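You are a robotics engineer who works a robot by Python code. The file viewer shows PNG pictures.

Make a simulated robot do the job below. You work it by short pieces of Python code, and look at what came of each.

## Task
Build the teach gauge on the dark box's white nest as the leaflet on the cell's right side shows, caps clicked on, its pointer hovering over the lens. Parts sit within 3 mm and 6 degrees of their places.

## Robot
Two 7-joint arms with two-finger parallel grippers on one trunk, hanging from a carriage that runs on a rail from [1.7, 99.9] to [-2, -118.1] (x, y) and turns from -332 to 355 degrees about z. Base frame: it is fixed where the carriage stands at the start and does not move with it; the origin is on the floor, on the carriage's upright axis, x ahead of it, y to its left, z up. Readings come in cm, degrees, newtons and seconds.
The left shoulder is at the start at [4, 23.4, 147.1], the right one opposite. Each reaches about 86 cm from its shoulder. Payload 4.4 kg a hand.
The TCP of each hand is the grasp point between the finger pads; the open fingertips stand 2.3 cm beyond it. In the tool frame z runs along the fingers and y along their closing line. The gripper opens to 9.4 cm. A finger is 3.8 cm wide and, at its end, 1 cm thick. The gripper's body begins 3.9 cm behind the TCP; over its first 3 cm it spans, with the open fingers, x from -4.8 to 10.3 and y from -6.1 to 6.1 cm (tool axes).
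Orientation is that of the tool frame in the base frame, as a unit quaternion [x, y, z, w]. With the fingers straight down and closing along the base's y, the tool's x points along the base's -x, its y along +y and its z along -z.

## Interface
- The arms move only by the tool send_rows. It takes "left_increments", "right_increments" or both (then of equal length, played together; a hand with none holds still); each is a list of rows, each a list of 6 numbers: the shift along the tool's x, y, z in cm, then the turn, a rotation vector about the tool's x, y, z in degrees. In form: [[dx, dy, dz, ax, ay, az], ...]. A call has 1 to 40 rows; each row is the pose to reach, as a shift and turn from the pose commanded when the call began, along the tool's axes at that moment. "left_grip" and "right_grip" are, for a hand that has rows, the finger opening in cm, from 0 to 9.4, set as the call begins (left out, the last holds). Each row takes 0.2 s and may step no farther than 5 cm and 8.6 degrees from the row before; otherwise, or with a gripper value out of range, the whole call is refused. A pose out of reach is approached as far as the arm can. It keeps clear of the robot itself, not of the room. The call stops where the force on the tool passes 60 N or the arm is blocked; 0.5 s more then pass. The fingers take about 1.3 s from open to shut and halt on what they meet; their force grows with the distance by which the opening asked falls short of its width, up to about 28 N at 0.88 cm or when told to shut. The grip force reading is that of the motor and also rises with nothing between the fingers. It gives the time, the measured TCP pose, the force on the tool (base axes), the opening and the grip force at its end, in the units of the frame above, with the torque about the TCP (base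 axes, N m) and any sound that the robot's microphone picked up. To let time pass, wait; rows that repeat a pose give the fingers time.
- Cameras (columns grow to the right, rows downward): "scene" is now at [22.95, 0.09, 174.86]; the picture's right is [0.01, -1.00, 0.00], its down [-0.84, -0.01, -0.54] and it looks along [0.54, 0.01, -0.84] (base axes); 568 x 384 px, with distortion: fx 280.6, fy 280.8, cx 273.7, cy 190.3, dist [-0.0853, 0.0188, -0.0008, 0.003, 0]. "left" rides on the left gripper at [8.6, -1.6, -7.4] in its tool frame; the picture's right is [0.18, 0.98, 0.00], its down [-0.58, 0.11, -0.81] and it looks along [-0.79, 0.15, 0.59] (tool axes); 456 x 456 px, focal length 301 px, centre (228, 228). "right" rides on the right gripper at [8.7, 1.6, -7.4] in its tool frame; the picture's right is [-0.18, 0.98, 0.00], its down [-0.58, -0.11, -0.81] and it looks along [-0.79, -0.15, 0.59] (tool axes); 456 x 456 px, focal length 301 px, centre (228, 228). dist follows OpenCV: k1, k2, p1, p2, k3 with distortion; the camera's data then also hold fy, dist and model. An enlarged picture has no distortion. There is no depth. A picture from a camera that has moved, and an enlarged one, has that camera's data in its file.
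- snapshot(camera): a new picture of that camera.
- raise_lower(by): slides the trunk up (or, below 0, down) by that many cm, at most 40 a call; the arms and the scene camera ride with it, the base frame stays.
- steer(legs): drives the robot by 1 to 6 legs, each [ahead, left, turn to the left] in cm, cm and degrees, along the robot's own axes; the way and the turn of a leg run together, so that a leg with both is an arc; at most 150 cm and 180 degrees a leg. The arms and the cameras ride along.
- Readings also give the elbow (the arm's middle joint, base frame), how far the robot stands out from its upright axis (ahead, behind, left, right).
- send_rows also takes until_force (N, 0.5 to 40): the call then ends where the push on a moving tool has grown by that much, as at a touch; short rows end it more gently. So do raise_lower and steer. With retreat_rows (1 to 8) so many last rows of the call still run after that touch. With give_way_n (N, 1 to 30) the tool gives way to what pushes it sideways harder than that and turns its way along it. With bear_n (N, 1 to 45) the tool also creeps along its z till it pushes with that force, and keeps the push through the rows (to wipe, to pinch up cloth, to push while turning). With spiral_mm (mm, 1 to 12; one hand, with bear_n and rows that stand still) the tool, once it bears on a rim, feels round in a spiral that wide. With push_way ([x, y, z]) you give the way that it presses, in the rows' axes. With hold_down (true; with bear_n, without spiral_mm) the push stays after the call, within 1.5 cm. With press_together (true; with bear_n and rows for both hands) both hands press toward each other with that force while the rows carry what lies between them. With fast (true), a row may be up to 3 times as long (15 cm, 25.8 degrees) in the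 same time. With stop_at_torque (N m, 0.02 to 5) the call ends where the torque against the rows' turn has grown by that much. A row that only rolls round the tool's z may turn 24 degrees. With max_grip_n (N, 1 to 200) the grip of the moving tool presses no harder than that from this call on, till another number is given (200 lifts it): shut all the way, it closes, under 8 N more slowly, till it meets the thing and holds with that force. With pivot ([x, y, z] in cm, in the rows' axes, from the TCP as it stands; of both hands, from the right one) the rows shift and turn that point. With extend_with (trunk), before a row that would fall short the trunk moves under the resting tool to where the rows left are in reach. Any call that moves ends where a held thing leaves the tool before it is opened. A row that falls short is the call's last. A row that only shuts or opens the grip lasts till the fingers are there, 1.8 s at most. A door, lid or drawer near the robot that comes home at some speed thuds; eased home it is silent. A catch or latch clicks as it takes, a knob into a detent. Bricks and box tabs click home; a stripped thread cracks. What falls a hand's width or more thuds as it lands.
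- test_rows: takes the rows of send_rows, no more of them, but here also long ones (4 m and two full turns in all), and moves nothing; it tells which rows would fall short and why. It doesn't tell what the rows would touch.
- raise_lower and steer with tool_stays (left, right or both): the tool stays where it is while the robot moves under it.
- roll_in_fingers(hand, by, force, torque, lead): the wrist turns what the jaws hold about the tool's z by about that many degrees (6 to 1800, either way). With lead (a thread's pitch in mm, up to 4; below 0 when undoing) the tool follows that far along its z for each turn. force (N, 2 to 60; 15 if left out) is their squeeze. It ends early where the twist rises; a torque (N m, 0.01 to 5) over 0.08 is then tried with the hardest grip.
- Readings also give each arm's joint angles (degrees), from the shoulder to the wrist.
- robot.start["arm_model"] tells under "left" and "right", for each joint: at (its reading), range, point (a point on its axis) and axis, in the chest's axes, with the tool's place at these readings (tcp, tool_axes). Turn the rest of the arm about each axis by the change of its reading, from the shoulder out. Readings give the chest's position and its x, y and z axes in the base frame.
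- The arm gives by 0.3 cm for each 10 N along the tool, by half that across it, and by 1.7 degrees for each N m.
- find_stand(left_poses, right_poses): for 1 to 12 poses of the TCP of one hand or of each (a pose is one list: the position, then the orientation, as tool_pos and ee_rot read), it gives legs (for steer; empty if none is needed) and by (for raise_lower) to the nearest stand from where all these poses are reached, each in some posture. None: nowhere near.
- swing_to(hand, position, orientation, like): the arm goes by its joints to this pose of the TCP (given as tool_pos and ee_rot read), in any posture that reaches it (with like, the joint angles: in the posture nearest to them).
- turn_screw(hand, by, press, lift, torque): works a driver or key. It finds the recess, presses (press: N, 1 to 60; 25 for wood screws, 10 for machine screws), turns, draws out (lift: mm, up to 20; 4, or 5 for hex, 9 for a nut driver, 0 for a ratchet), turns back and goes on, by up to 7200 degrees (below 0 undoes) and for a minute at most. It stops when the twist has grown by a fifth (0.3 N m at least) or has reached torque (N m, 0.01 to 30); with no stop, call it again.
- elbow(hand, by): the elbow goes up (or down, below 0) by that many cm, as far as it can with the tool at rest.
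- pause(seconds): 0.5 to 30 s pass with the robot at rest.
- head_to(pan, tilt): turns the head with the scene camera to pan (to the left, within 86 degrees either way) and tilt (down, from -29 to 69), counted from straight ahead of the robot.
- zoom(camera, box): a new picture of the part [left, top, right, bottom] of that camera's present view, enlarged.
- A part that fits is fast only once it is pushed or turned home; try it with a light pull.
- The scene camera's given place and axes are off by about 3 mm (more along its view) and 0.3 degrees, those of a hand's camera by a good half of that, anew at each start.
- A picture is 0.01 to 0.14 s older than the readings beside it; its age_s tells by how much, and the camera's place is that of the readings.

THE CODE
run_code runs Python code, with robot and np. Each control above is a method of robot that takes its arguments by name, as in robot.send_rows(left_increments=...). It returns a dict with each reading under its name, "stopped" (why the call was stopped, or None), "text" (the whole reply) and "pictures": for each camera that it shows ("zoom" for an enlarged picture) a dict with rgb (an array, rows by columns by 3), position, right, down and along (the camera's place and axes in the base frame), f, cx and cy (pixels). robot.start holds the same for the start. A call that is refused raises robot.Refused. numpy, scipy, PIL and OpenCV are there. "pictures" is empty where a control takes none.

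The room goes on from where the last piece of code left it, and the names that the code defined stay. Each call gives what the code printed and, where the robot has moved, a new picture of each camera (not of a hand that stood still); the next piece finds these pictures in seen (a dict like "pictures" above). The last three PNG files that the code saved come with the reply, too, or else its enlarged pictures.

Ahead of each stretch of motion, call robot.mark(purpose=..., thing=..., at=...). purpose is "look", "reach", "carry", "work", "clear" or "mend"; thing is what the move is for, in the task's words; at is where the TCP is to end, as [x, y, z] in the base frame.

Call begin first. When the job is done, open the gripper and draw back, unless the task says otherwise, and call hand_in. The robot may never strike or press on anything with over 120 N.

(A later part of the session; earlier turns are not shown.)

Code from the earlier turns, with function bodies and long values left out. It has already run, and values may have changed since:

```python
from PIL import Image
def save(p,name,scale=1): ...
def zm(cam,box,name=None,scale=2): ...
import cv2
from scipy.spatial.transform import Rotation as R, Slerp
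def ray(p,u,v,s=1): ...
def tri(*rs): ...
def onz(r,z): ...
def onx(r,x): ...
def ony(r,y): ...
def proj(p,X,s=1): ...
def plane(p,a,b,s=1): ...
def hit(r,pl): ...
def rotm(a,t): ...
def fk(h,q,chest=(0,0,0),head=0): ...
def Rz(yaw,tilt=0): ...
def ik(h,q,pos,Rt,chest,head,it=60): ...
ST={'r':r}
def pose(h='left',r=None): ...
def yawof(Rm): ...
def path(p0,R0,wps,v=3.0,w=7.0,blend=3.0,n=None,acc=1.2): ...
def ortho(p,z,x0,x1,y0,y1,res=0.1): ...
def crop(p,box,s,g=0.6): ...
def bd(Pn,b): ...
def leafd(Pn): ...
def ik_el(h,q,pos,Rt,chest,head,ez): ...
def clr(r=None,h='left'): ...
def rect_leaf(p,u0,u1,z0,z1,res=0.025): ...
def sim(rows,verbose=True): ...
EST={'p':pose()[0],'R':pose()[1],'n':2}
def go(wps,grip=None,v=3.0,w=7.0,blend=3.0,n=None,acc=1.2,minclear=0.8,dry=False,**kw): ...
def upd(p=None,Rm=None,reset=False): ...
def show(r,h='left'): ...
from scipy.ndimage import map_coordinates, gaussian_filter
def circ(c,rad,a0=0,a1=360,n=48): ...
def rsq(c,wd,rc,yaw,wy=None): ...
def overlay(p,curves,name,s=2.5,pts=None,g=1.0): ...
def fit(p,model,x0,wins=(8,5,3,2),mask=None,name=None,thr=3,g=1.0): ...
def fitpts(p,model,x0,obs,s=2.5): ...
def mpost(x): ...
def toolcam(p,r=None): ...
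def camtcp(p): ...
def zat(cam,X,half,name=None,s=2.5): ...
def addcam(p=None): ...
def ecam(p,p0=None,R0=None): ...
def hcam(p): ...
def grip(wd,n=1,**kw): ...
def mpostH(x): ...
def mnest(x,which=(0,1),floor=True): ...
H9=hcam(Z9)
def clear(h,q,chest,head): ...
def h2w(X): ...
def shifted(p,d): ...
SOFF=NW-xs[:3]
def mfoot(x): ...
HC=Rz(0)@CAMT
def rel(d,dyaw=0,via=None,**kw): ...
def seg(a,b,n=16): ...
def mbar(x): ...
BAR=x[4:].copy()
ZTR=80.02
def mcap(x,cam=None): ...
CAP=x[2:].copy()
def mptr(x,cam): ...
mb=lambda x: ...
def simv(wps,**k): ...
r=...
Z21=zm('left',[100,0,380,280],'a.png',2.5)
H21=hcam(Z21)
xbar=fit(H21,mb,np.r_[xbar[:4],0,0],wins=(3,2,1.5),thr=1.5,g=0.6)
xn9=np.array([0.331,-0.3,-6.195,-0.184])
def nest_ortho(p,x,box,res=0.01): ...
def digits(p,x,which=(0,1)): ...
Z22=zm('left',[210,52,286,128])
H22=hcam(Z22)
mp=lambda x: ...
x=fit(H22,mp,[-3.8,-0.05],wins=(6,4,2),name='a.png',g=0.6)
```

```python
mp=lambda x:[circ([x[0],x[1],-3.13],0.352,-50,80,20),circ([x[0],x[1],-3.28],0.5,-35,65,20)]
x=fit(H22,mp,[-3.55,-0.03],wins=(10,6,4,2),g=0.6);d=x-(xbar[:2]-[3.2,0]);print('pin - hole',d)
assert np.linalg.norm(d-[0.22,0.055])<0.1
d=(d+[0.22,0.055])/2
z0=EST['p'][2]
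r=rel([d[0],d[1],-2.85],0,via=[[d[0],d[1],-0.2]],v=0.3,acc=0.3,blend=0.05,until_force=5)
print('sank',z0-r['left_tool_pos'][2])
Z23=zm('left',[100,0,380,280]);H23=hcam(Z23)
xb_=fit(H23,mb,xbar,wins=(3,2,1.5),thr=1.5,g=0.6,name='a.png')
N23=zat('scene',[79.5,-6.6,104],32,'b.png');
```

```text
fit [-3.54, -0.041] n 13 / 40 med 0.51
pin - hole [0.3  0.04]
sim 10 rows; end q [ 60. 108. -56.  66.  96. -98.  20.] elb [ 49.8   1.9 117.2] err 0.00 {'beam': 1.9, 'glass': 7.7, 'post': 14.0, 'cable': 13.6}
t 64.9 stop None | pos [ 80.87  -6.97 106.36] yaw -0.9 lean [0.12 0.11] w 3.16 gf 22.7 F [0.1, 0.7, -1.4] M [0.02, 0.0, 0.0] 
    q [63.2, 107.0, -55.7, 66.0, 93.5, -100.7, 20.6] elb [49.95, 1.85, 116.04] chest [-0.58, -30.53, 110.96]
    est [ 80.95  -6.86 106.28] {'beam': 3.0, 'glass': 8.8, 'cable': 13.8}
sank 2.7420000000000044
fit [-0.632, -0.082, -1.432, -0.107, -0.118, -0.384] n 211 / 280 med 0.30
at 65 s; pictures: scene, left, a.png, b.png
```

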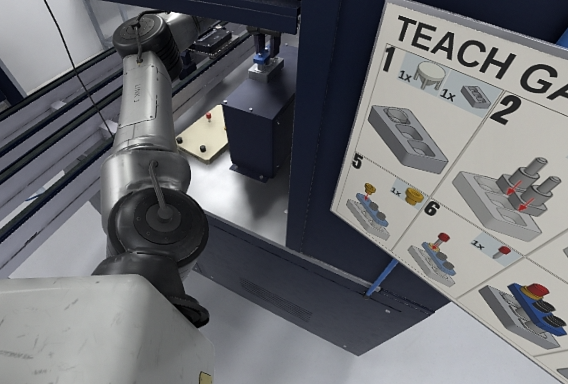

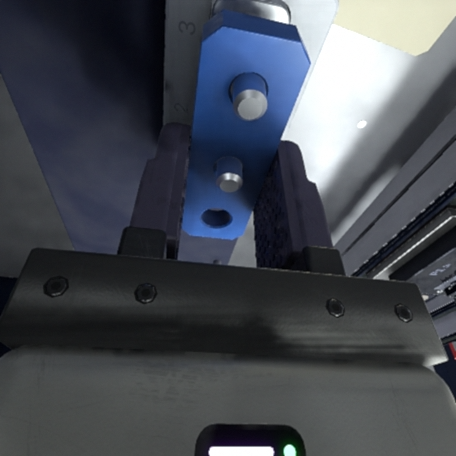

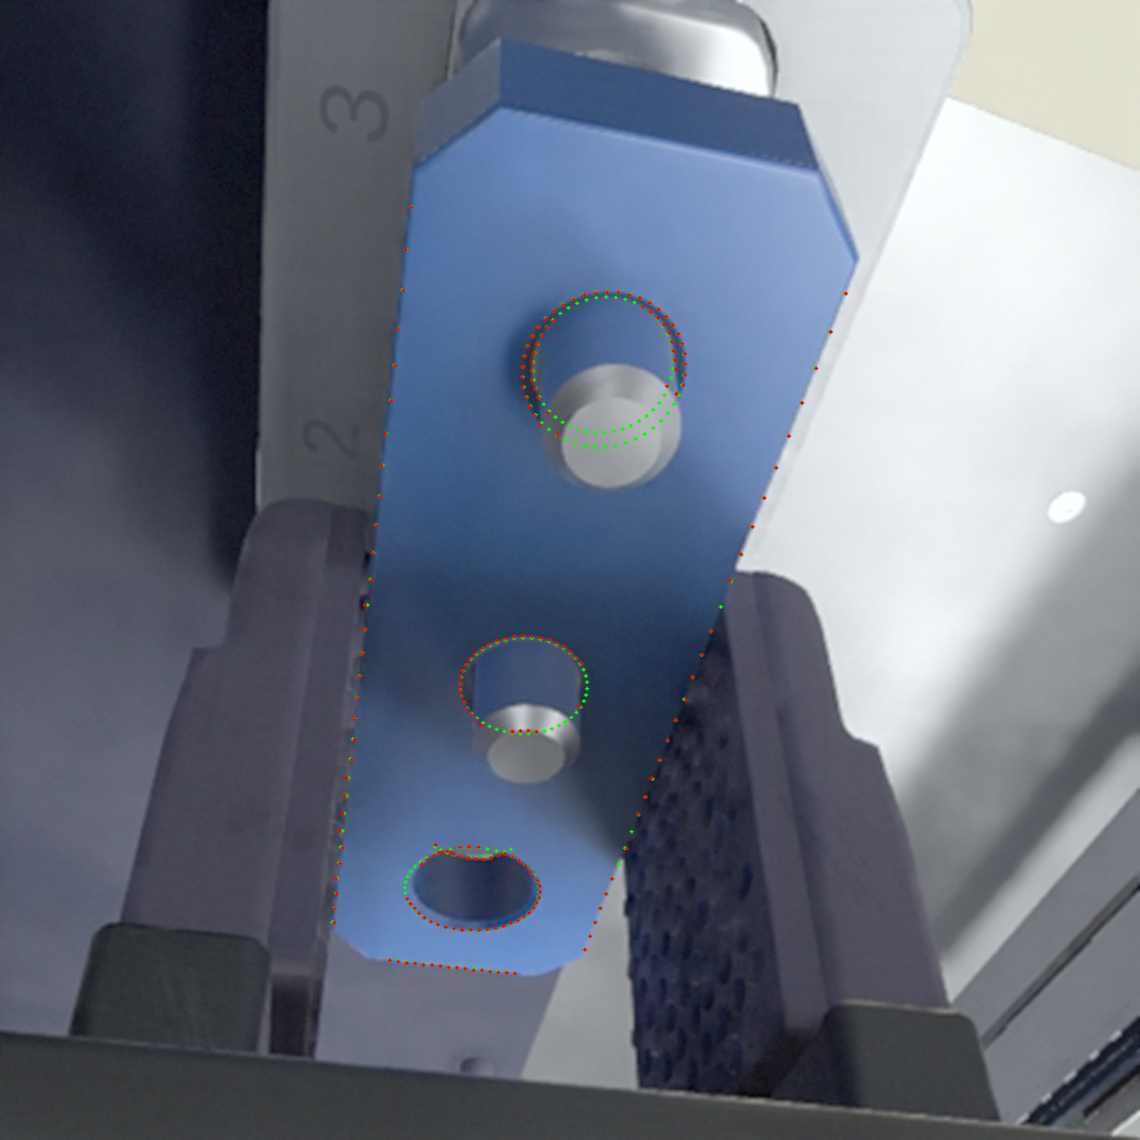

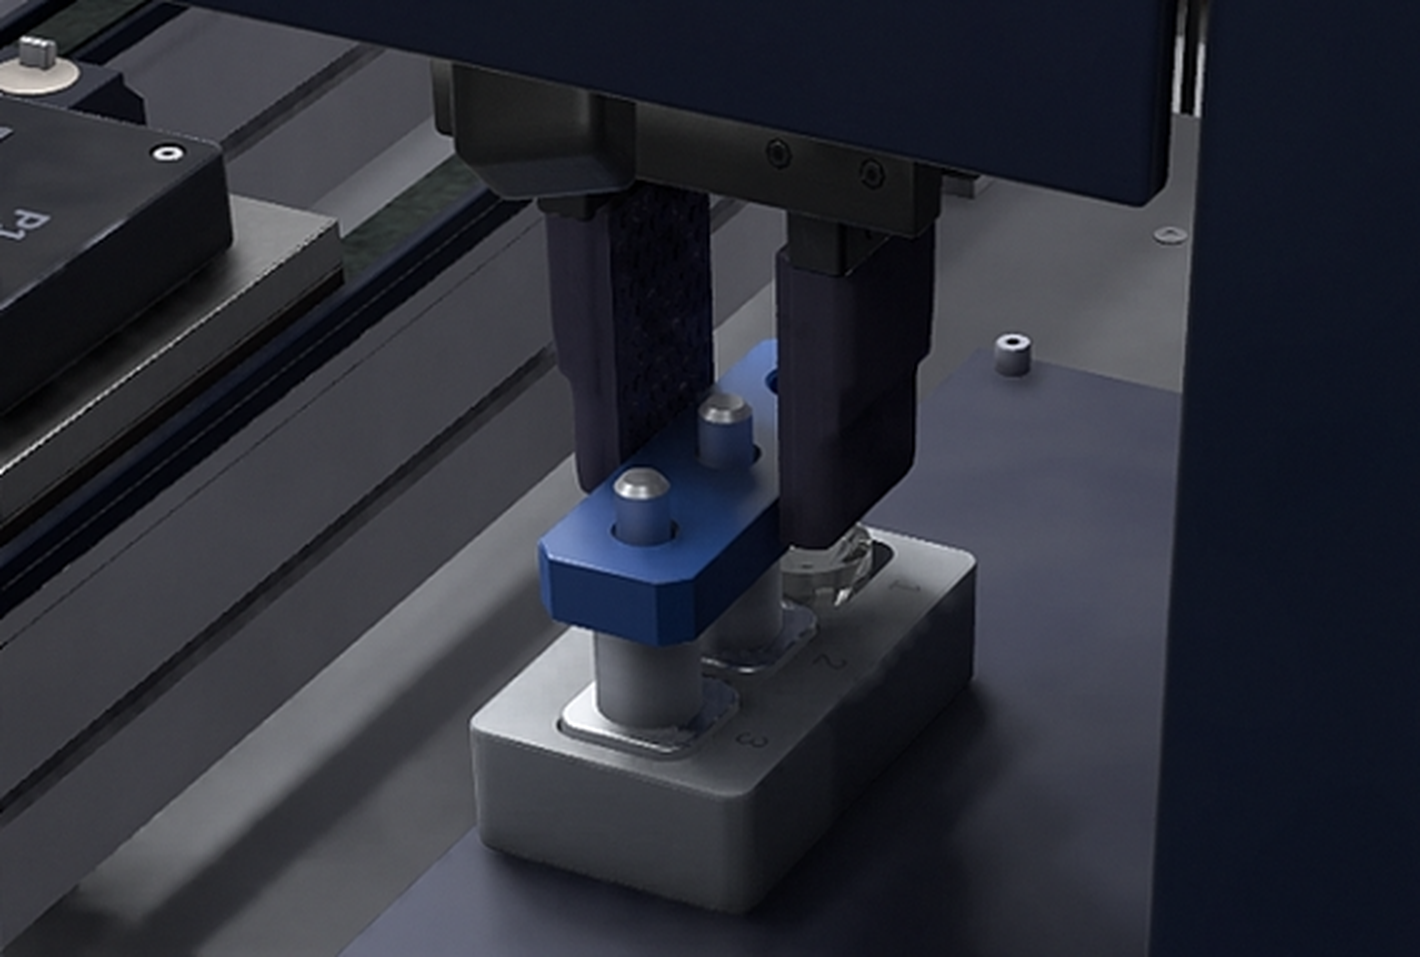

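```python
Z24=zm('left',[170,60,310,200]);H24=hcam(Z24)
def mpins(x):
    u=rotm([0,0,1],np.radians(x[3]))[:,0];return [circ(np.array(x[:3])-3.2*u,0.352),circ(x[:3],0.352)]
x=fit(H24,mpins,np.r_[xbar[:3]+[0,0,0.95],0],wins=(8,5,3,2));print('protrusion',x[:3]-xbar[:3],h2w(x[:3]))
print(digits(H23,np.r_[xbar[:2],xbar[2]-3.4,0]))
p=EST['p'].copy()
simv([([p[0],p[1],109.0],Rz(-1)),([80,3,107.5],Rz(0)),([75,8,96],Rz(0)),([62,14.7,89],Rz(0)),([61.1,15.0,86],Rz(0))],blend=[0.8,4,5,2])
```

```text
fit [-0.642, -0.051, -0.5, 0.009] n 91 / 96 med 0.44
protrusion [0.   0.03 0.91] [ 80.31  -6.9  105.78]
[[-0.12  0.02  0.96]
 [-0.13  0.01  0.85]]
[ 80.9  -7.  107.3] -1 [  63.  107.  -54.   65.   93. -102.   20.] [ 50.1   1.7 116.5] {'beam': 2.9, 'glass': 8.7, 'cable': 13.9}
[ 80.8  -6.7 108.9] -1 [  58.  108.  -49.   64.   94. -103.   20.] [ 50.1   1.4 117.6] {'beam': 1.8, 'glass': 7.6, 'post': 14.0}
[ 80.6  -4.  108.6] -1 [  59.  110.  -52.   62.   95. -102.   16.] [ 49.2   2.3 117.9] {'beam': 1.5, 'glass': 7.2, 'cable': 13.1}
[ 80.3  -1.2 108.2] 0 [  60.  111.  -55.   60.   96. -101.   13.] [ 48.5   3.1 118.1] {'beam': 1.3, 'glass': 7.0, 'cable': 12.2}
[ 79.9   1.3 107.5] 0 [ 61. 113. -59.  59.  97. -99.  10.] [ 47.8   3.8 118.1] {'beam': 1.3, 'glass': 7.0, 'cable': 11.4}
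[ 79.2   3.2 106. ] 0 [ 64. 114. -64.  60.  98. -97.   8.] [ 46.8   4.7 117.9] {'beam': 1.5, 'glass': 7.2, 'cable': 10.4}
[ 78.3   4.5 103.9] 0 [ 67. 117. -70.  62.  99. -94.   8.] [ 45.7   5.9 117.5] {'beam': 1.9, 'glass': 7.7, 'cable': 9.2}
[ 77.2   5.6 101.4] 0 [ 70. 119. -76.  65. 100. -90.   8.] [ 44.6   6.9 117. ] {'beam': 2.4, 'cable': 8.2, 'glass': 8.4}
[76.1  6.6 99.1] 0 [ 72. 120. -82.  67. 101. -87.   8.] [ 43.5   7.8 116.4] {'beam': 3.0, 'cable': 7.3, 'glass': 9.1}
[74.7  7.7 97. ] 0 [ 74. 123. -86.  70. 101. -84.   7.] [ 42.1   8.8 116. ] {'beam': 3.6, 'cable': 6.6, 'glass': 9.9}
[72.9  8.8 95.3] 0 [ 76. 126. -90.  73. 101. -81.   7.] [ 40.5   9.9 115.7] {'beam': 4.3, 'cable': 5.4, 'glass': 10.7}
[70.8 10.  93.9] 0 [ 77. 129. -93.  77. 101. -79.   7.] [ 38.6  10.9 115.5] {'cable': 4.0, 'beam': 5.2, 'box': 11.4}
[68.5 11.2 92.6] 0 [ 78. 132. -95.  80. 100. -77.   7.] [ 36.5  11.9 115.4] {'cable': 2.6, 'beam': 6.3, 'box': 11.7}
[66.2 12.3 91.4] 0 [ 79. 136. -98.  83. 100. -76.   7.] [ 34.4  12.8 115.2] {'cable': 1.6, 'beam': 7.1, 'box': 12.0}
[63.9 13.5 90.2] 0 [  80.  139. -100.   86.   99.  -74.    6.] [ 32.4  13.5 114.9] {'cable': 1.1, 'beam': 8.0, 'conv': 12.4}
[62.  14.5 88.6] 0 [  81.  141. -103.   88.   98.  -72.    5.] [ 30.7  14.  114.4] {'cable': 1.1, 'beam': 9.3, 'conv': 10.5}
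[61.3 14.8 87. ] 0 [  83.  142. -105.   88.   97.  -70.    5.] [ 30.3  14.1 113.7] {'cable': 0.9, 'conv': 9.0, 'beam': 10.4}
[61.  14.9 86.1] 0 [  83.  142. -107.   88.   96.  -70.    5.] [ 30.2  14.2 113.3] {'cable': 0.9, 'conv': 8.1, 'beam': 11.0}
at 65 s; pictures: 144_zoom.png
```

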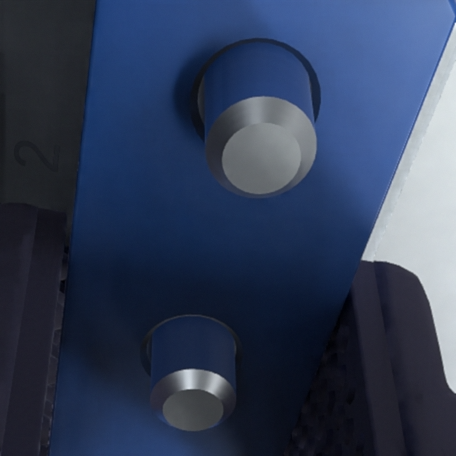

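```python
PIN2=h2w(x[:3])
robot.mark(purpose='clear',thing='blue bar',at=[80.9,-6.9,108.9])
r=grip(4.2)
robot.mark(purpose='reach',thing='first cap',at=[61.3,15.0,82.8])
p=EST['p'].copy()
r=go([([p[0]+0.1,p[1],109.0],Rz(-1)),([80.8,-2.5,108.8],Rz(-1)),([79.5,4,102],Rz(-1)),([75,8,95],Rz(-1)),([62.2,14.7,89],Rz(-1)),([61.35,15.0,86],Rz(-1))],blend=[0.8,2,3,4,2],acc=0.8)
Z25=zat('left',[61.15,14.95,80.8],45);addcam(Z25);H25=hcam(Z25)
def w2h(X): return (np.array(X)-EST['p'])@(EST['R']@Rz(0).T)
mc=lambda x:mcap(np.r_[x[:3],CAP,x[3:]])
x25=fit(H25,mc,w2h([61.15,14.95,ZTR]),wins=(24,14,8,4,2),thr=1,g=0.6,name='a.png');print(h2w(x25))
zm('scene',[0,30,230,185],'b.png',2);
```

```text
t 65.7 stop None | pos [ 80.91  -6.92 106.33] yaw -0.9 lean [ 0.11 -0.  ] w 4.16 gf 0.0 F [0.1, 0.1, 0.4] M [0.0, -0.01, -0.03] 
    q [63.2, 107.0, -55.7, 65.7, 93.5, -100.7, 20.5] elb [50.11, 1.83, 116.27] chest [-0.56, -30.53, 110.96]
    {'left_mean force': [-0.27, -0.13, 0.06], 'right_mean force': [0.11, -0.31, 0.05]}
sim 18 rows; end q [  82.  141. -107.   87.   98.  -68.    3.] elb [ 30.7  14.  113.8] err 0.00 {'beam': 1.6, 'glass': 7.3, 'cable': 0.9, 'post': 13.9, 'box': 11.1, 'conv': 8.1}
t 69.7 stop None | pos [61.23 15.15 86.19] yaw -0.9 lean [ 0.11 -0.  ] w 4.16 gf 0.1 F [0.6, -0.5, -0.5] M [-0.02, 0.03, -0.01] 
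    q [84.5, 141.6, -105.9, 87.3, 95.5, -70.9, 3.2] elb [30.33, 14.43, 112.71] chest [-0.6, -30.44, 110.95]
    est [61.31 15.04 86.06] {'cable': 0.7, 'conv': 8.1, 'beam': 11.3}
fit [-0.144, -0.418, -6.135] n 129 / 134 med 0.19
[61.17 14.63 79.92]
at 70 s; pictures: scene, left, a.png, b.png
```

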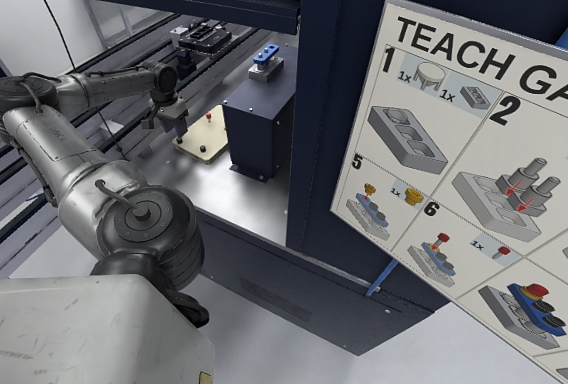

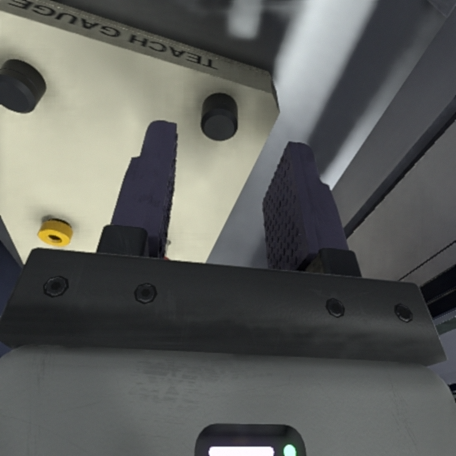

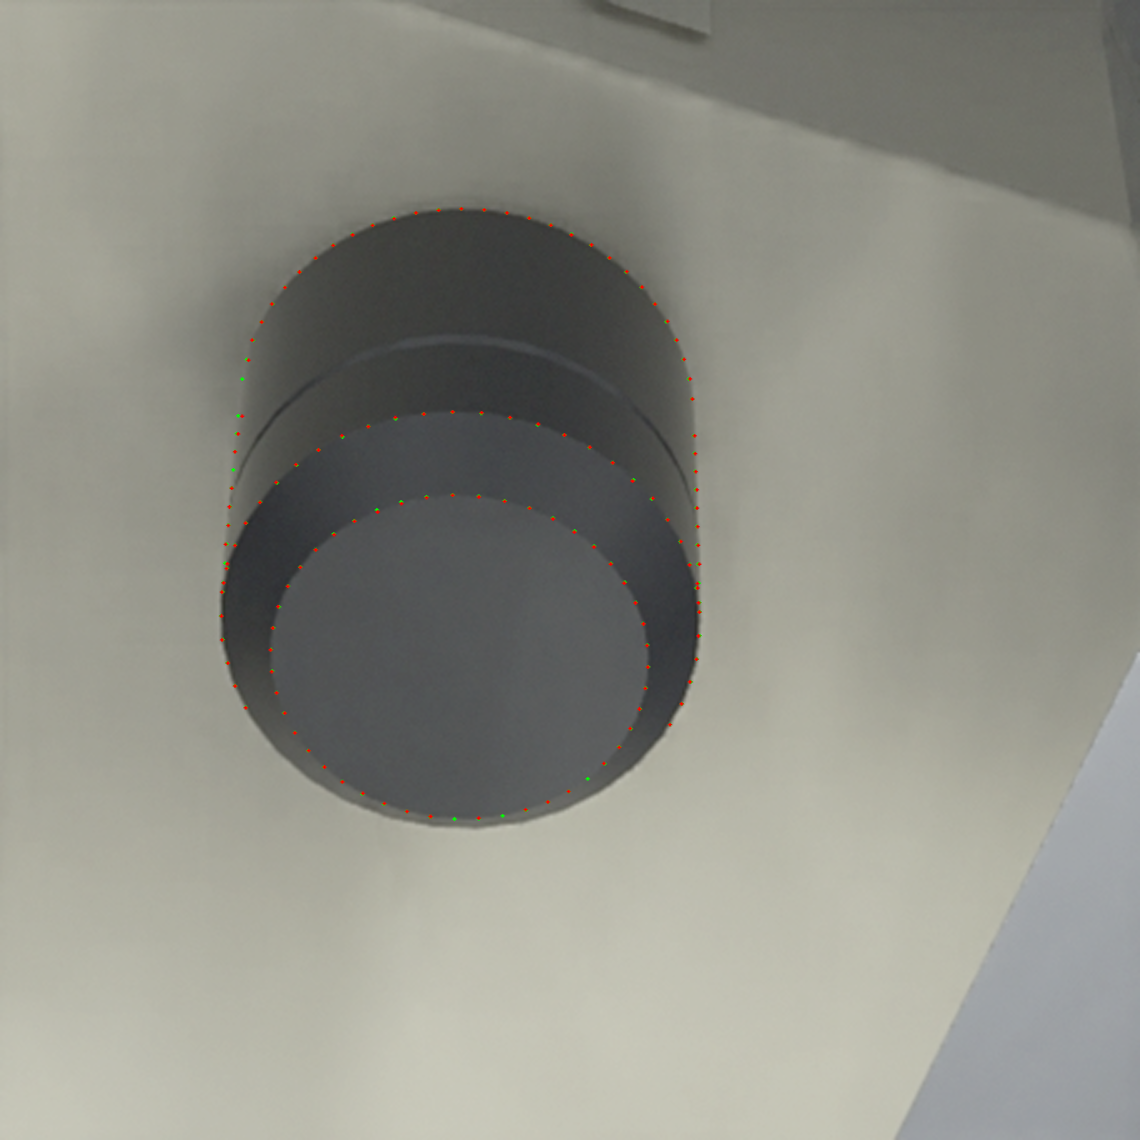

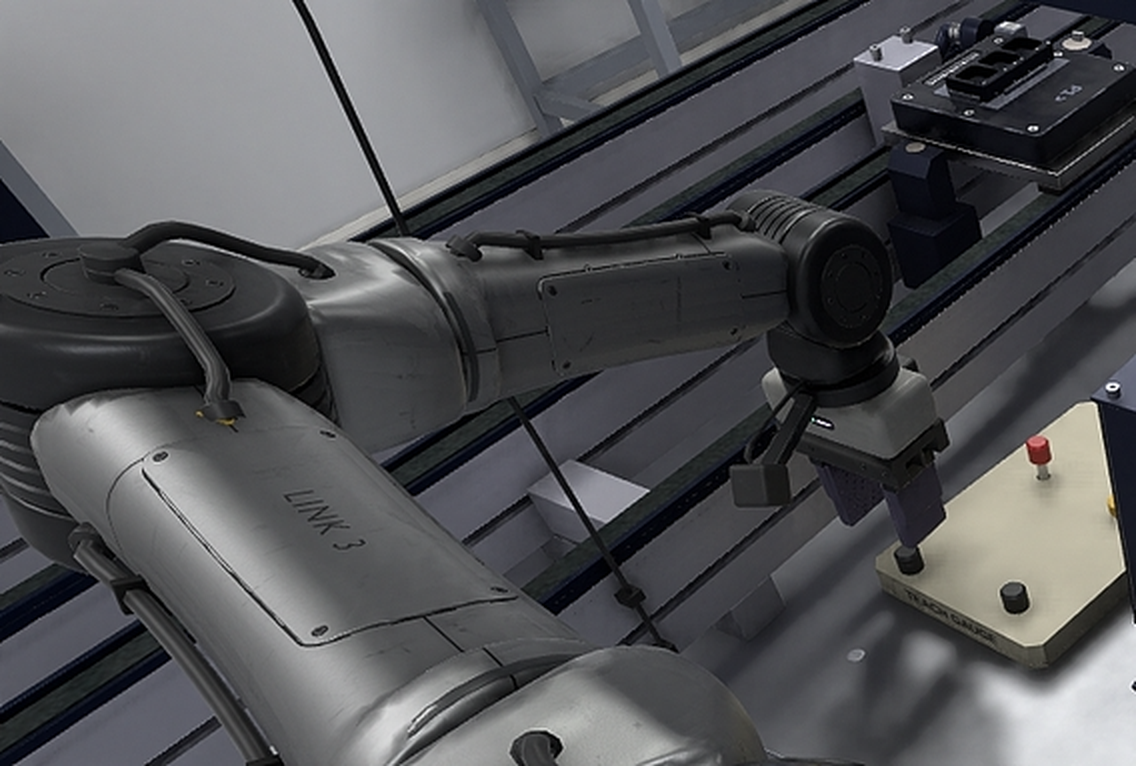

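```python
xR=fit(hcam(zat('left',[61.18,5.8,80.8],45)),mc,w2h([61.18,5.75,79.95]),wins=(24,14,8,4,2),thr=1,g=0.6);CAPR=h2w(xR);print(CAPR)
BU25=ecam(zat('left',[73.2,4.2,80.7],38))
r=rel(x25-[-0.2,-0.07,-2.75],0,v=1.5,acc=0.6,grip=3.0,minclear=0.3)
CB=[178,110,278,210]
xa=fit(hcam(zm('left',CB)),mc,[-0.2,-0.07,-2.75],wins=(20,12,6,3,2),thr=1,g=0.6)
assert abs(xa[1]+0.07)<0.2 and r['stopped'] is None and abs(r['left_force'][2])<3
r=grip(0,max_grip_n=200)
Z26=zm('left',CB)
xc=fit(hcam(Z26),mc,xa,wins=(10,6,3,2),thr=0.8,g=0.6,name='a.png')
```

```text
fit [0.011, -9.378, -6.143] n 92 / 134 med 0.22
[61.17  5.67 79.91]
sim 5 rows; end q [  88.  141. -111.   86.   94.  -68.    4.] elb [ 30.9  14.2 111. ] err 0.00 {'cable': 0.7, 'conv': 5.5, 'beam': 11.6, 'box': 12.4}
t 71.0 stop None | pos [61.46 14.84 82.66] yaw -0.9 lean [ 0.11 -0.  ] w 2.98 gf 0.2 F [-0.3, -0.8, -0.5] M [0.01, 0.03, 0.03] 
    q [87.5, 140.1, -111.0, 86.1, 93.8, -67.5, 3.9] elb [31.04, 14.08, 111.0] chest [-0.59, -30.44, 110.95]
    est [61.39 14.74 82.67] {'cable': 0.9, 'conv': 5.6, 'box': 12.1}
fit [-0.296, 0.062, -2.583] n 129 / 134 med 0.20
t 71.8 stop None | pos [61.46 14.84 82.67] yaw -0.9 lean [ 0.11 -0.  ] w 1.72 gf 27.7 F [0.4, 0.2, -0.1] M [-0.01, 0.0, -0.01] 
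    q [87.5, 140.1, -111.0, 86.1, 93.7, -67.5, 3.9] elb [31.04, 14.08, 111.0] chest [-0.59, -30.44, 110.95]
    {'left_mean force': [-0.18, 0.06, 0.19], 'right_mean force': [-0.02, -0.18, 0.05]}
fit [-0.306, -0.067, -2.582] n 105 / 134 med 0.22
at 72 s; pictures: scene, left, a.png
```

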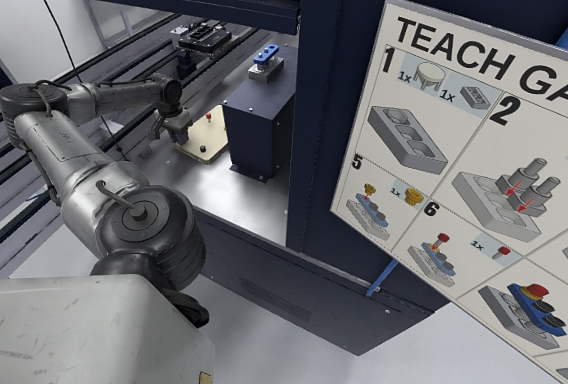

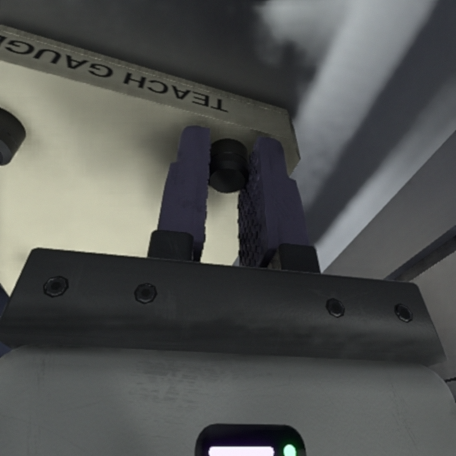

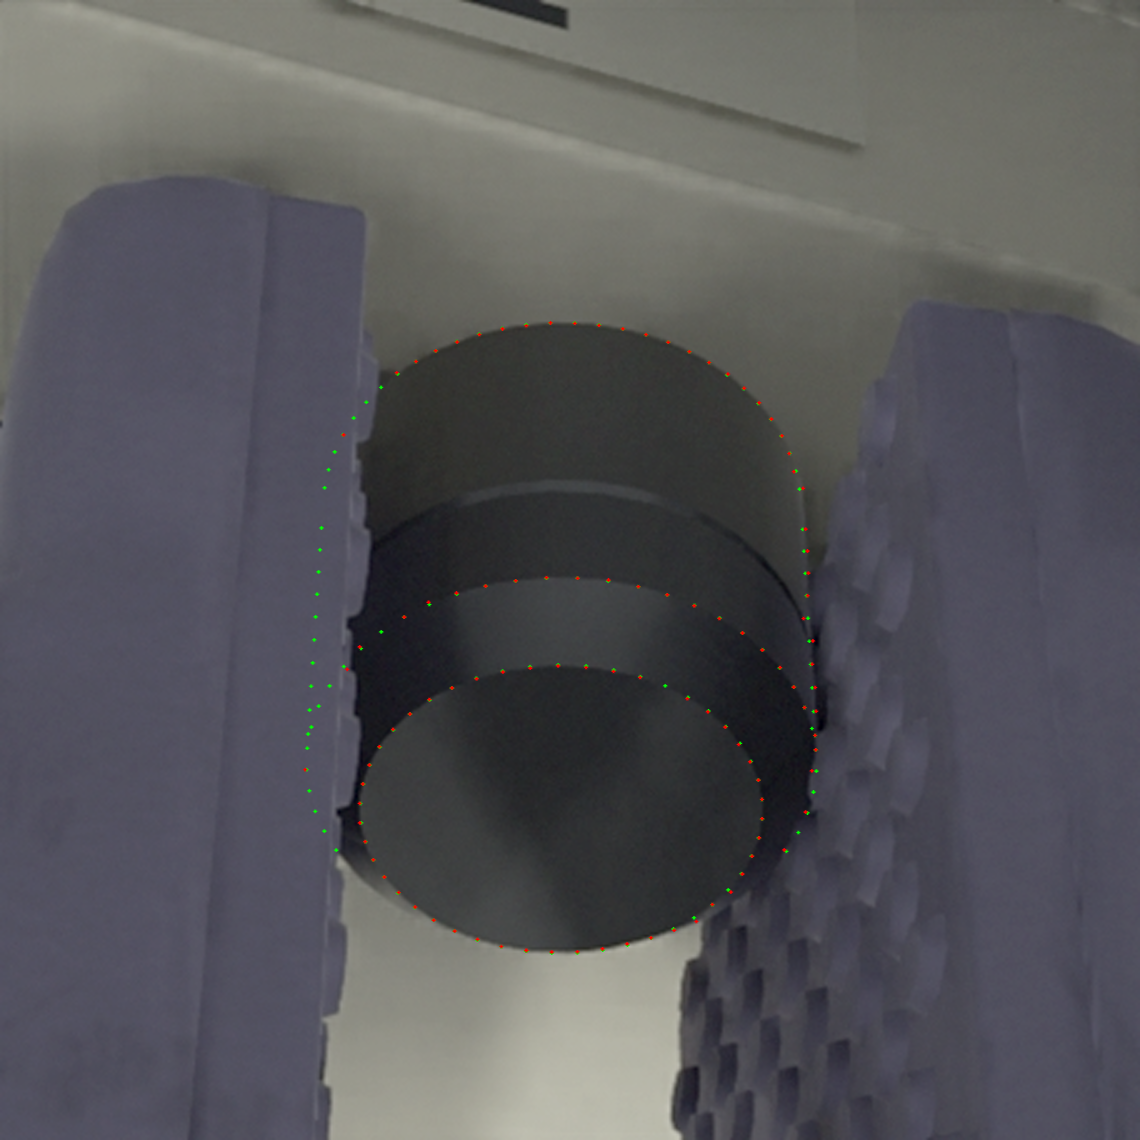

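```python
robot.mark(purpose='carry',thing='first cap',at=[80.5,-6.85,107.6])
r=go([([62.2,14.3,88.5],Rz(-1)),([76,7.5,95.5],Rz(-1)),([80,3,102.5],Rz(-1)),([80.5,-2.5,109.1],Rz(-1)),([80.5,-6.85,109.1],Rz(-1))],blend=[2.5,4,3,2],minclear=0.3)
Z27=zm('left',[150,10,350,210],'a.png',2.5);addcam(Z27);H27=hcam(Z27)
xc=fit(hcam(zm('left',CB)),mc,np.r_[xc[:3],0,0],wins=(6,3,2),thr=0.8,g=0.6)
N27=zat('scene',[79.5,-6.6,104],32,'b.png');
```

```text
sim 17 rows; end q [  58.  108.  -49.   65.   95. -103.   20.] elb [ 49.9   1.7 117.7] err 0.00 {'cable': 0.8, 'conv': 6.2, 'box': 10.9, 'beam': 1.7, 'glass': 7.4}
t 75.6 stop None | pos [ 80.66  -6.89 109.12] yaw -0.9 lean [0.12 0.11] w 1.71 gf 28.2 F [0.0, 0.0, -0.2] M [-0.02, 0.02, -0.02] 
    q [59.0, 107.2, -48.8, 65.0, 93.3, -103.9, 20.5] elb [50.12, 1.27, 117.8] chest [-0.5, -30.45, 111.06]
    est [ 80.55  -6.86 109.11] {'beam': 2.0, 'glass': 7.8, 'post': 14.0}
fit [-0.297, -0.06, -2.593, 0.151, 0.168] n 98 / 134 med 0.24
at 76 s; pictures: scene, left, a.png, b.png
```

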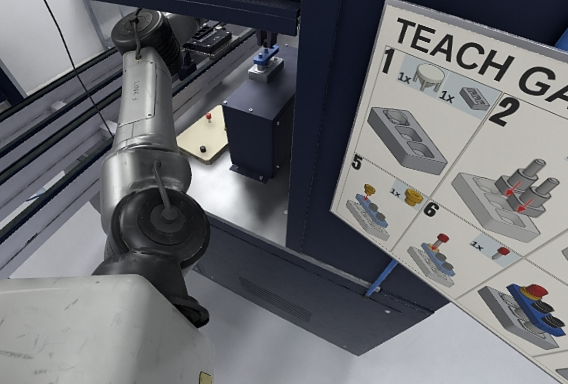

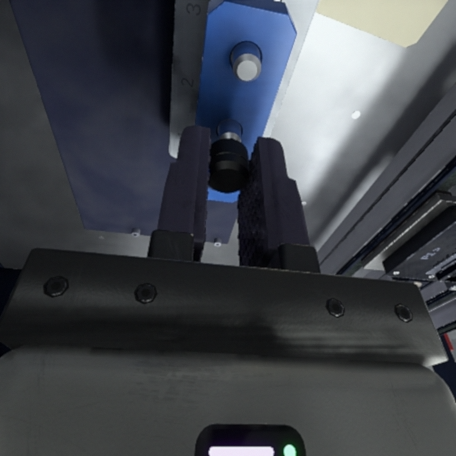

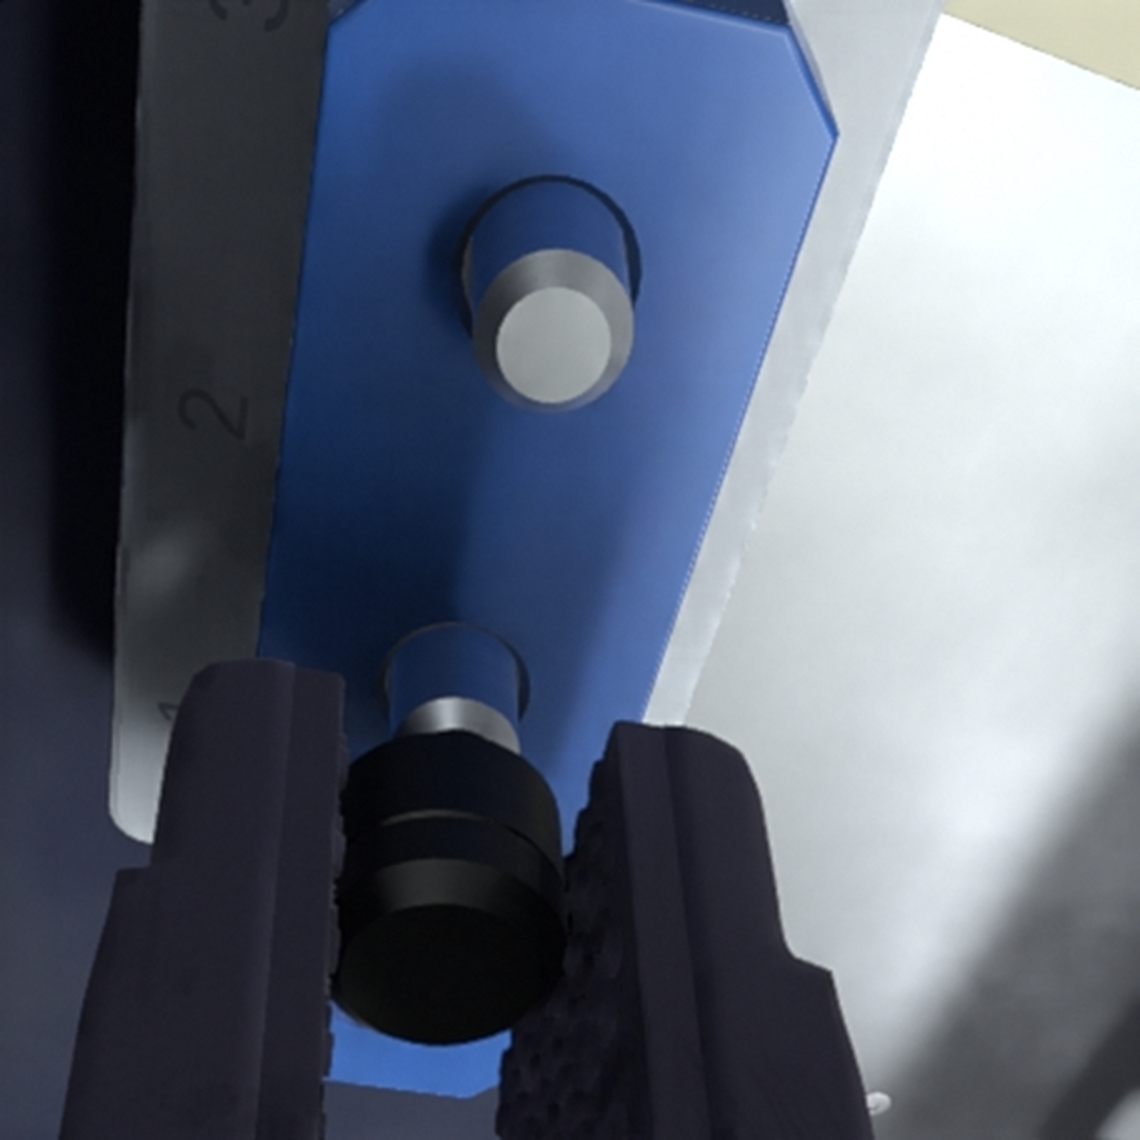

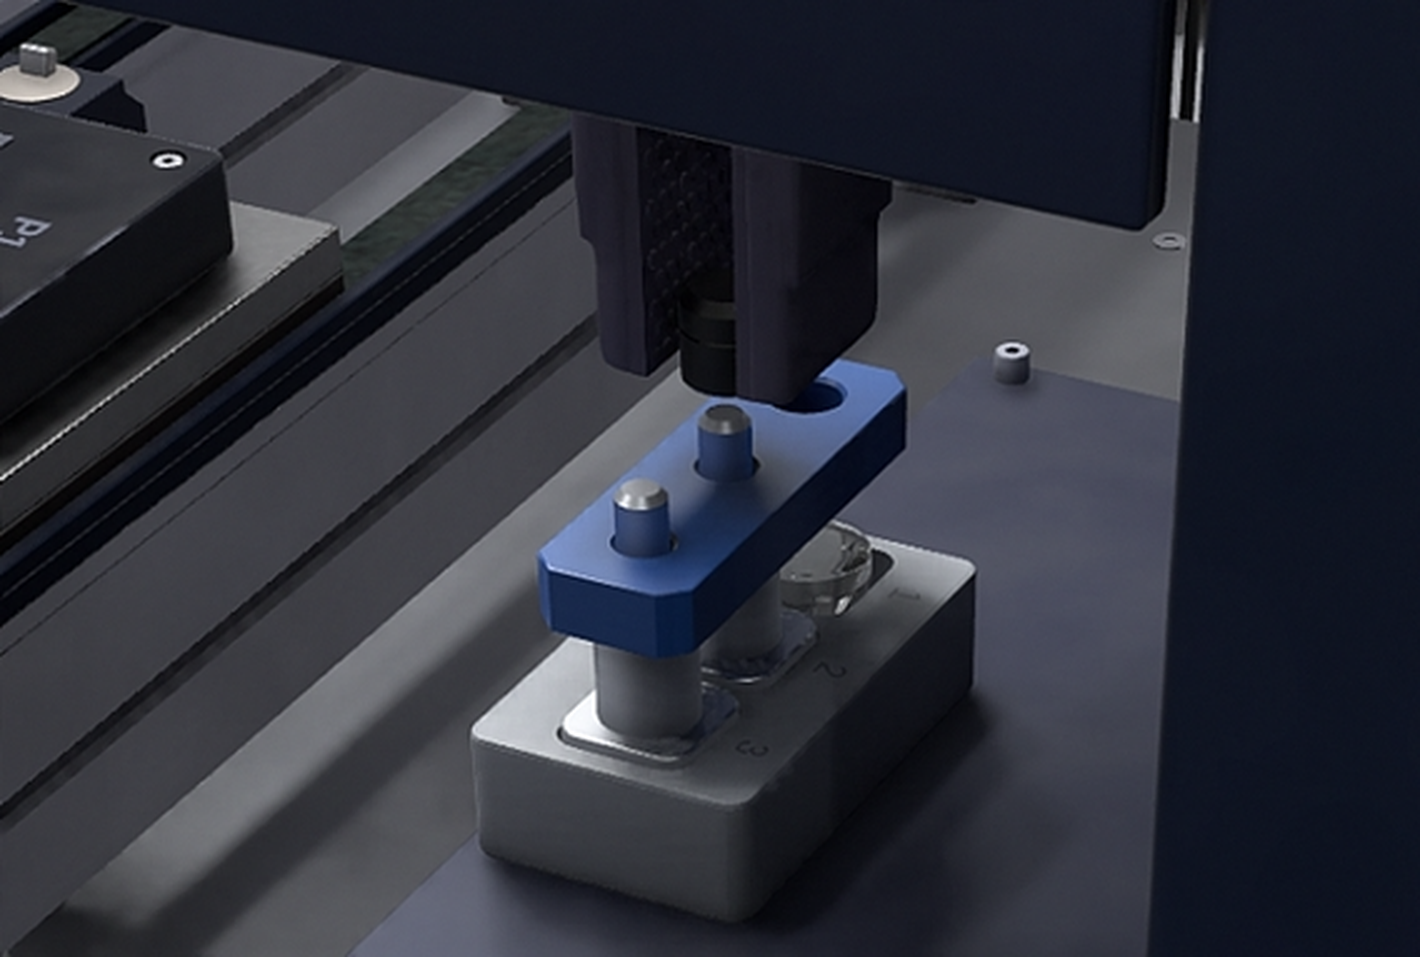

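```python
def masm(x):  # x: middle pin top centre, yaw
    Rm=rotm([0,0,1],np.radians(x[3]));hz=-0.98;hw=BAR[2]
    Cs=[circ([-3.2,0,0],0.35),circ([-3.2,0,-0.15],0.495,100,280,20),circ([0,0,-0.15],0.495,130,250,16),circ([-3.2,0,hz],0.61,100,280,20),circ([0,0,hz],0.61,110,270,20),seg([-4.1,-hw,hz],[-0.6,-hw,hz]),seg([-4.1,hw,hz],[-0.2,hw,hz])]
    return [C@Rm.T+x[:3] for C in Cs]
xq=fit(H27,masm,[-0.35,-0.05,-3.3,0],wins=(8,5,3,1.5),thr=1.5,g=0.6,name='a.png')
def scene_align(Nz,xq):
    mm=lambda d:[h2w(c)+d[0]*Nz['right']+d[1]*Nz['down'] for c in [circ(np.array(xq[:3])+[-3.2,0,0],0.35),circ(xq[:3],0.35),circ(np.array(xq[:3])+[-3.2,0,-0.15],0.495,120,300,20),circ(np.array(xq[:3])+[0,0,-0.15],0.495,120,300,20)]]
    d=fit(Nz,mm,[-SOFF@Nz['right'],-SOFF@Nz['down']],wins=(5,3,2,1.5),g=0.6)
    return shifted(Nz,-d[0]*Nz['right']-d[1]*Nz['down']),[h2w(c) for c in mpins(xq)]
Ns,cv=scene_align(N27,xq)
def capS(s,xc):
    c=HC+(xc[:3]-HC)*s[0];ro=CAP[0]*s[0]
    return [h2w(circ(c,ro,125,215,16)),h2w(seg(circ(c+[0,0,0.1],ro,117,117,1)[0],circ(c+[0,0,0.45],ro,117,117,1)[0],5))]
s=fit(Ns,lambda s:capS(s,xc),[1.005],wins=(4,2,1.5),g=0.6,thr=1.5)
overlay(Ns,cv+capS(s,xc),'b.png',s=6,g=0.6);Image.open('b.png').crop((1300,550,2200,1450)).save('b.png')
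cc=HC+(xc[:3]-HC)*s[0];print('cap',cc,'offset',xq[:3]-cc)
```

```text
fit [-0.404, 0.014, -3.236, -0.055] n 142 / 156 med 0.14
fit [-0.268, 0.817] n 77 / 136 med 0.26
fit [0.983] n 11 / 21 med 0.69
cap [-0.44 -0.09 -2.43] offset [ 0.03  0.1  -0.81]
at 76 s; pictures: a.png, b.png
```

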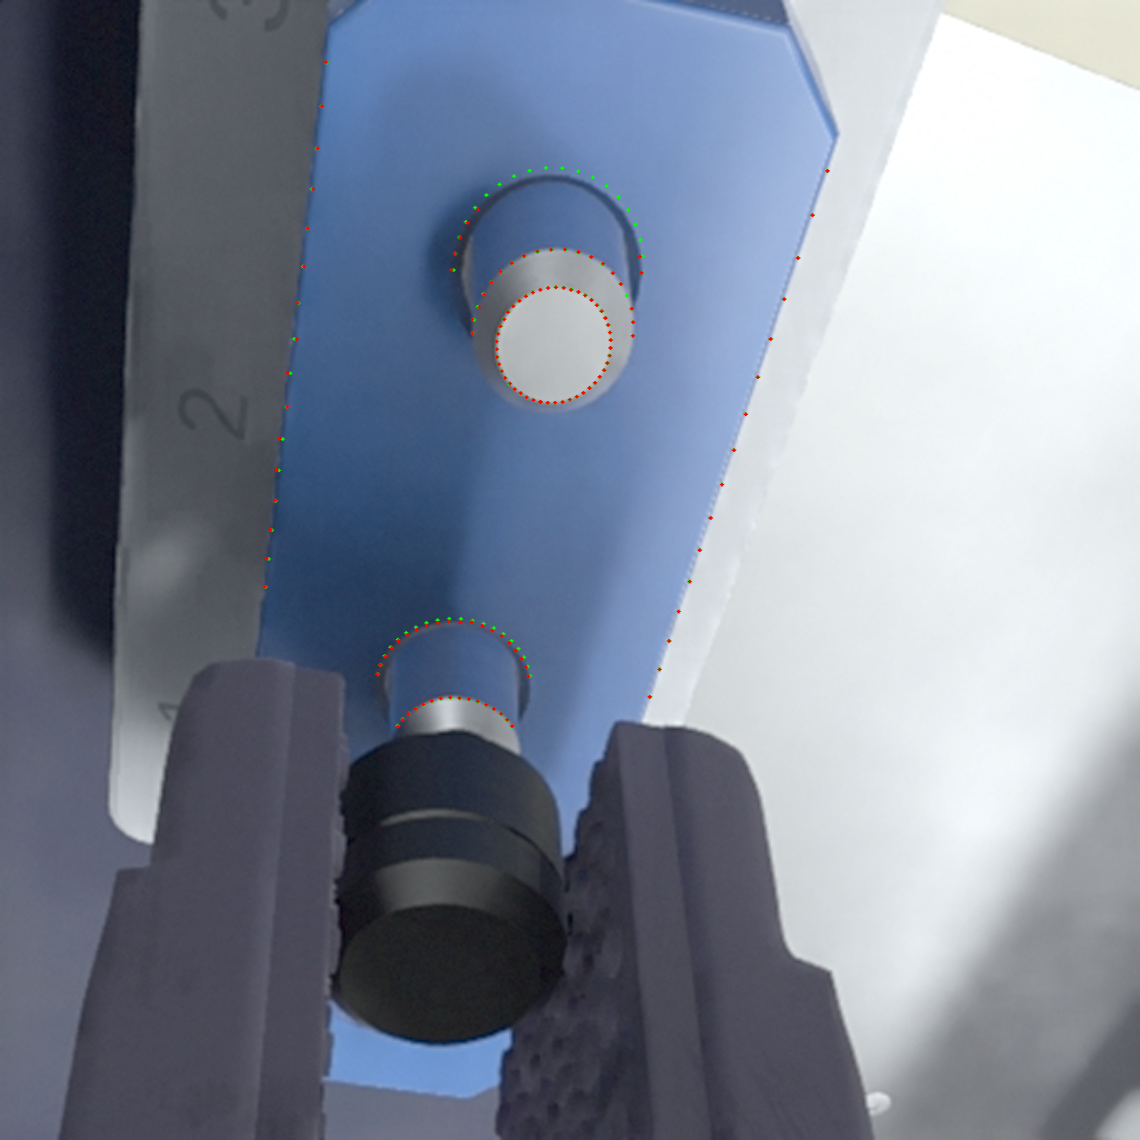

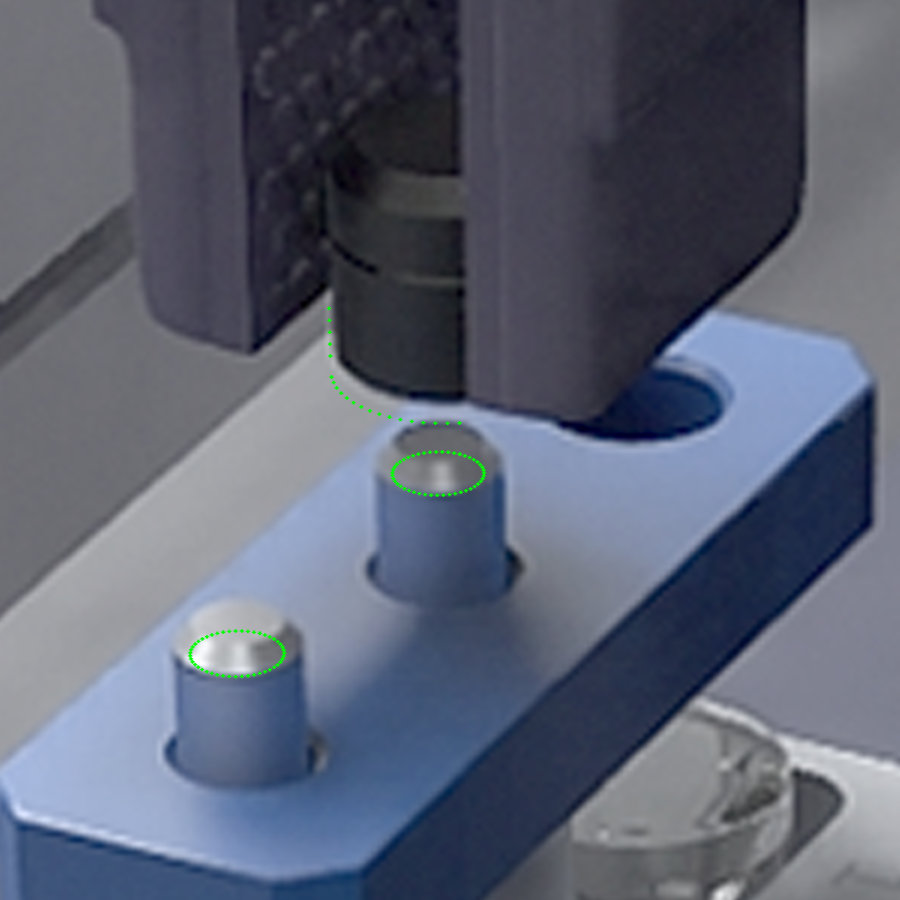

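```python
CAP*=0.993;xc=np.r_[HC+(xc[:3]-HC)*0.993,0,0];d=xq[:3]-xc[:3];print(d)
z0=EST['p'][2];ZSEAT=z0+d[2]-0.98;print('seat z',ZSEAT)
r=rel([d[0],d[1],d[2]-1.2],0,via=[[d[0],d[1],-0.3]],v=0.25,acc=0.25,blend=0.05,until_force=4)
print('left to seat',r['left_tool_pos'][2]-ZSEAT);print([l for l in r['text'].split('\n') if 'sound' in l or 'click' in l or 'hear' in l])
def masm3(x): return [masm(x)[i] for i in(0,1)]+[masm(x)[5][:9],masm(x)[6][:9]]
def checkcap(zq):
    Hh=hcam(zm('left',[150,10,350,210]))
    q=fit(Hh,masm3,[xc[0],xc[1],zq,0],wins=(10,6,3,1.5),thr=1.5,g=0.6,name='a.png')
    c=fit(hcam(zm('left',CB)),mc,xc,wins=(10,6,3,2),thr=0.8,g=0.6)
    print('pin-cap',q[:3]-c[:3],'gap to bar',c[2]-(q[2]-0.98))
    zat('scene',[79.5,-6.6,104],32,'b.png');return q,c
q_,c_=checkcap(xq[2]+z0-r['left_tool_pos'][2])
```

```text
[-0.05  0.08 -0.71]
seat z 107.41353790304194
sim 8 rows; end q [  60.  108.  -54.   67.   95. -100.   21.] elb [ 49.7   2.1 117.3] err 0.00 {'beam': 1.9, 'glass': 7.6, 'cable': 13.4}
t 77.8 stop stopped in row 8 (left hand): the force on the tool changed by as much as was asked; the commanded pose now lies on the row's line, as far along as the tool got | pos [ 80.48  -6.74 107.67] yaw -0.9 lean [ 0.11 -0.23] w 1.71 gf 28.0 F [0.8, -1.9, 0.9] M [-0.04, -0.04, 0.0] 
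    q [60.4, 108.3, -53.5, 66.7, 95.2, -100.9, 20.8] elb [49.4, 2.41, 117.16] chest [-0.48, -30.47, 111.06]
    {'heard': 'snap', 'stopped in row 8 (left hand)': "the force on the tool changed by as much as was asked; the commanded pose now lies on the row's line, as far along as the tool got"}
    est [ 80.48  -6.74 107.67] {'beam': 2.1, 'glass': 7.8, 'cable': 13.4}
left to seat 0.2564620969580602
['heard: snap']
fit [-0.459, -0.077, -1.678, 0.028] n 36 / 86 med 0.18
fit [-0.368, -0.069, -2.512, 0.298, 0.248] n 103 / 134 med 0.30
pin-cap [-0.09 -0.01  0.83] gap to bar 0.14603521959143517
at 78 s; pictures: scene, left, a.png, b.png
```

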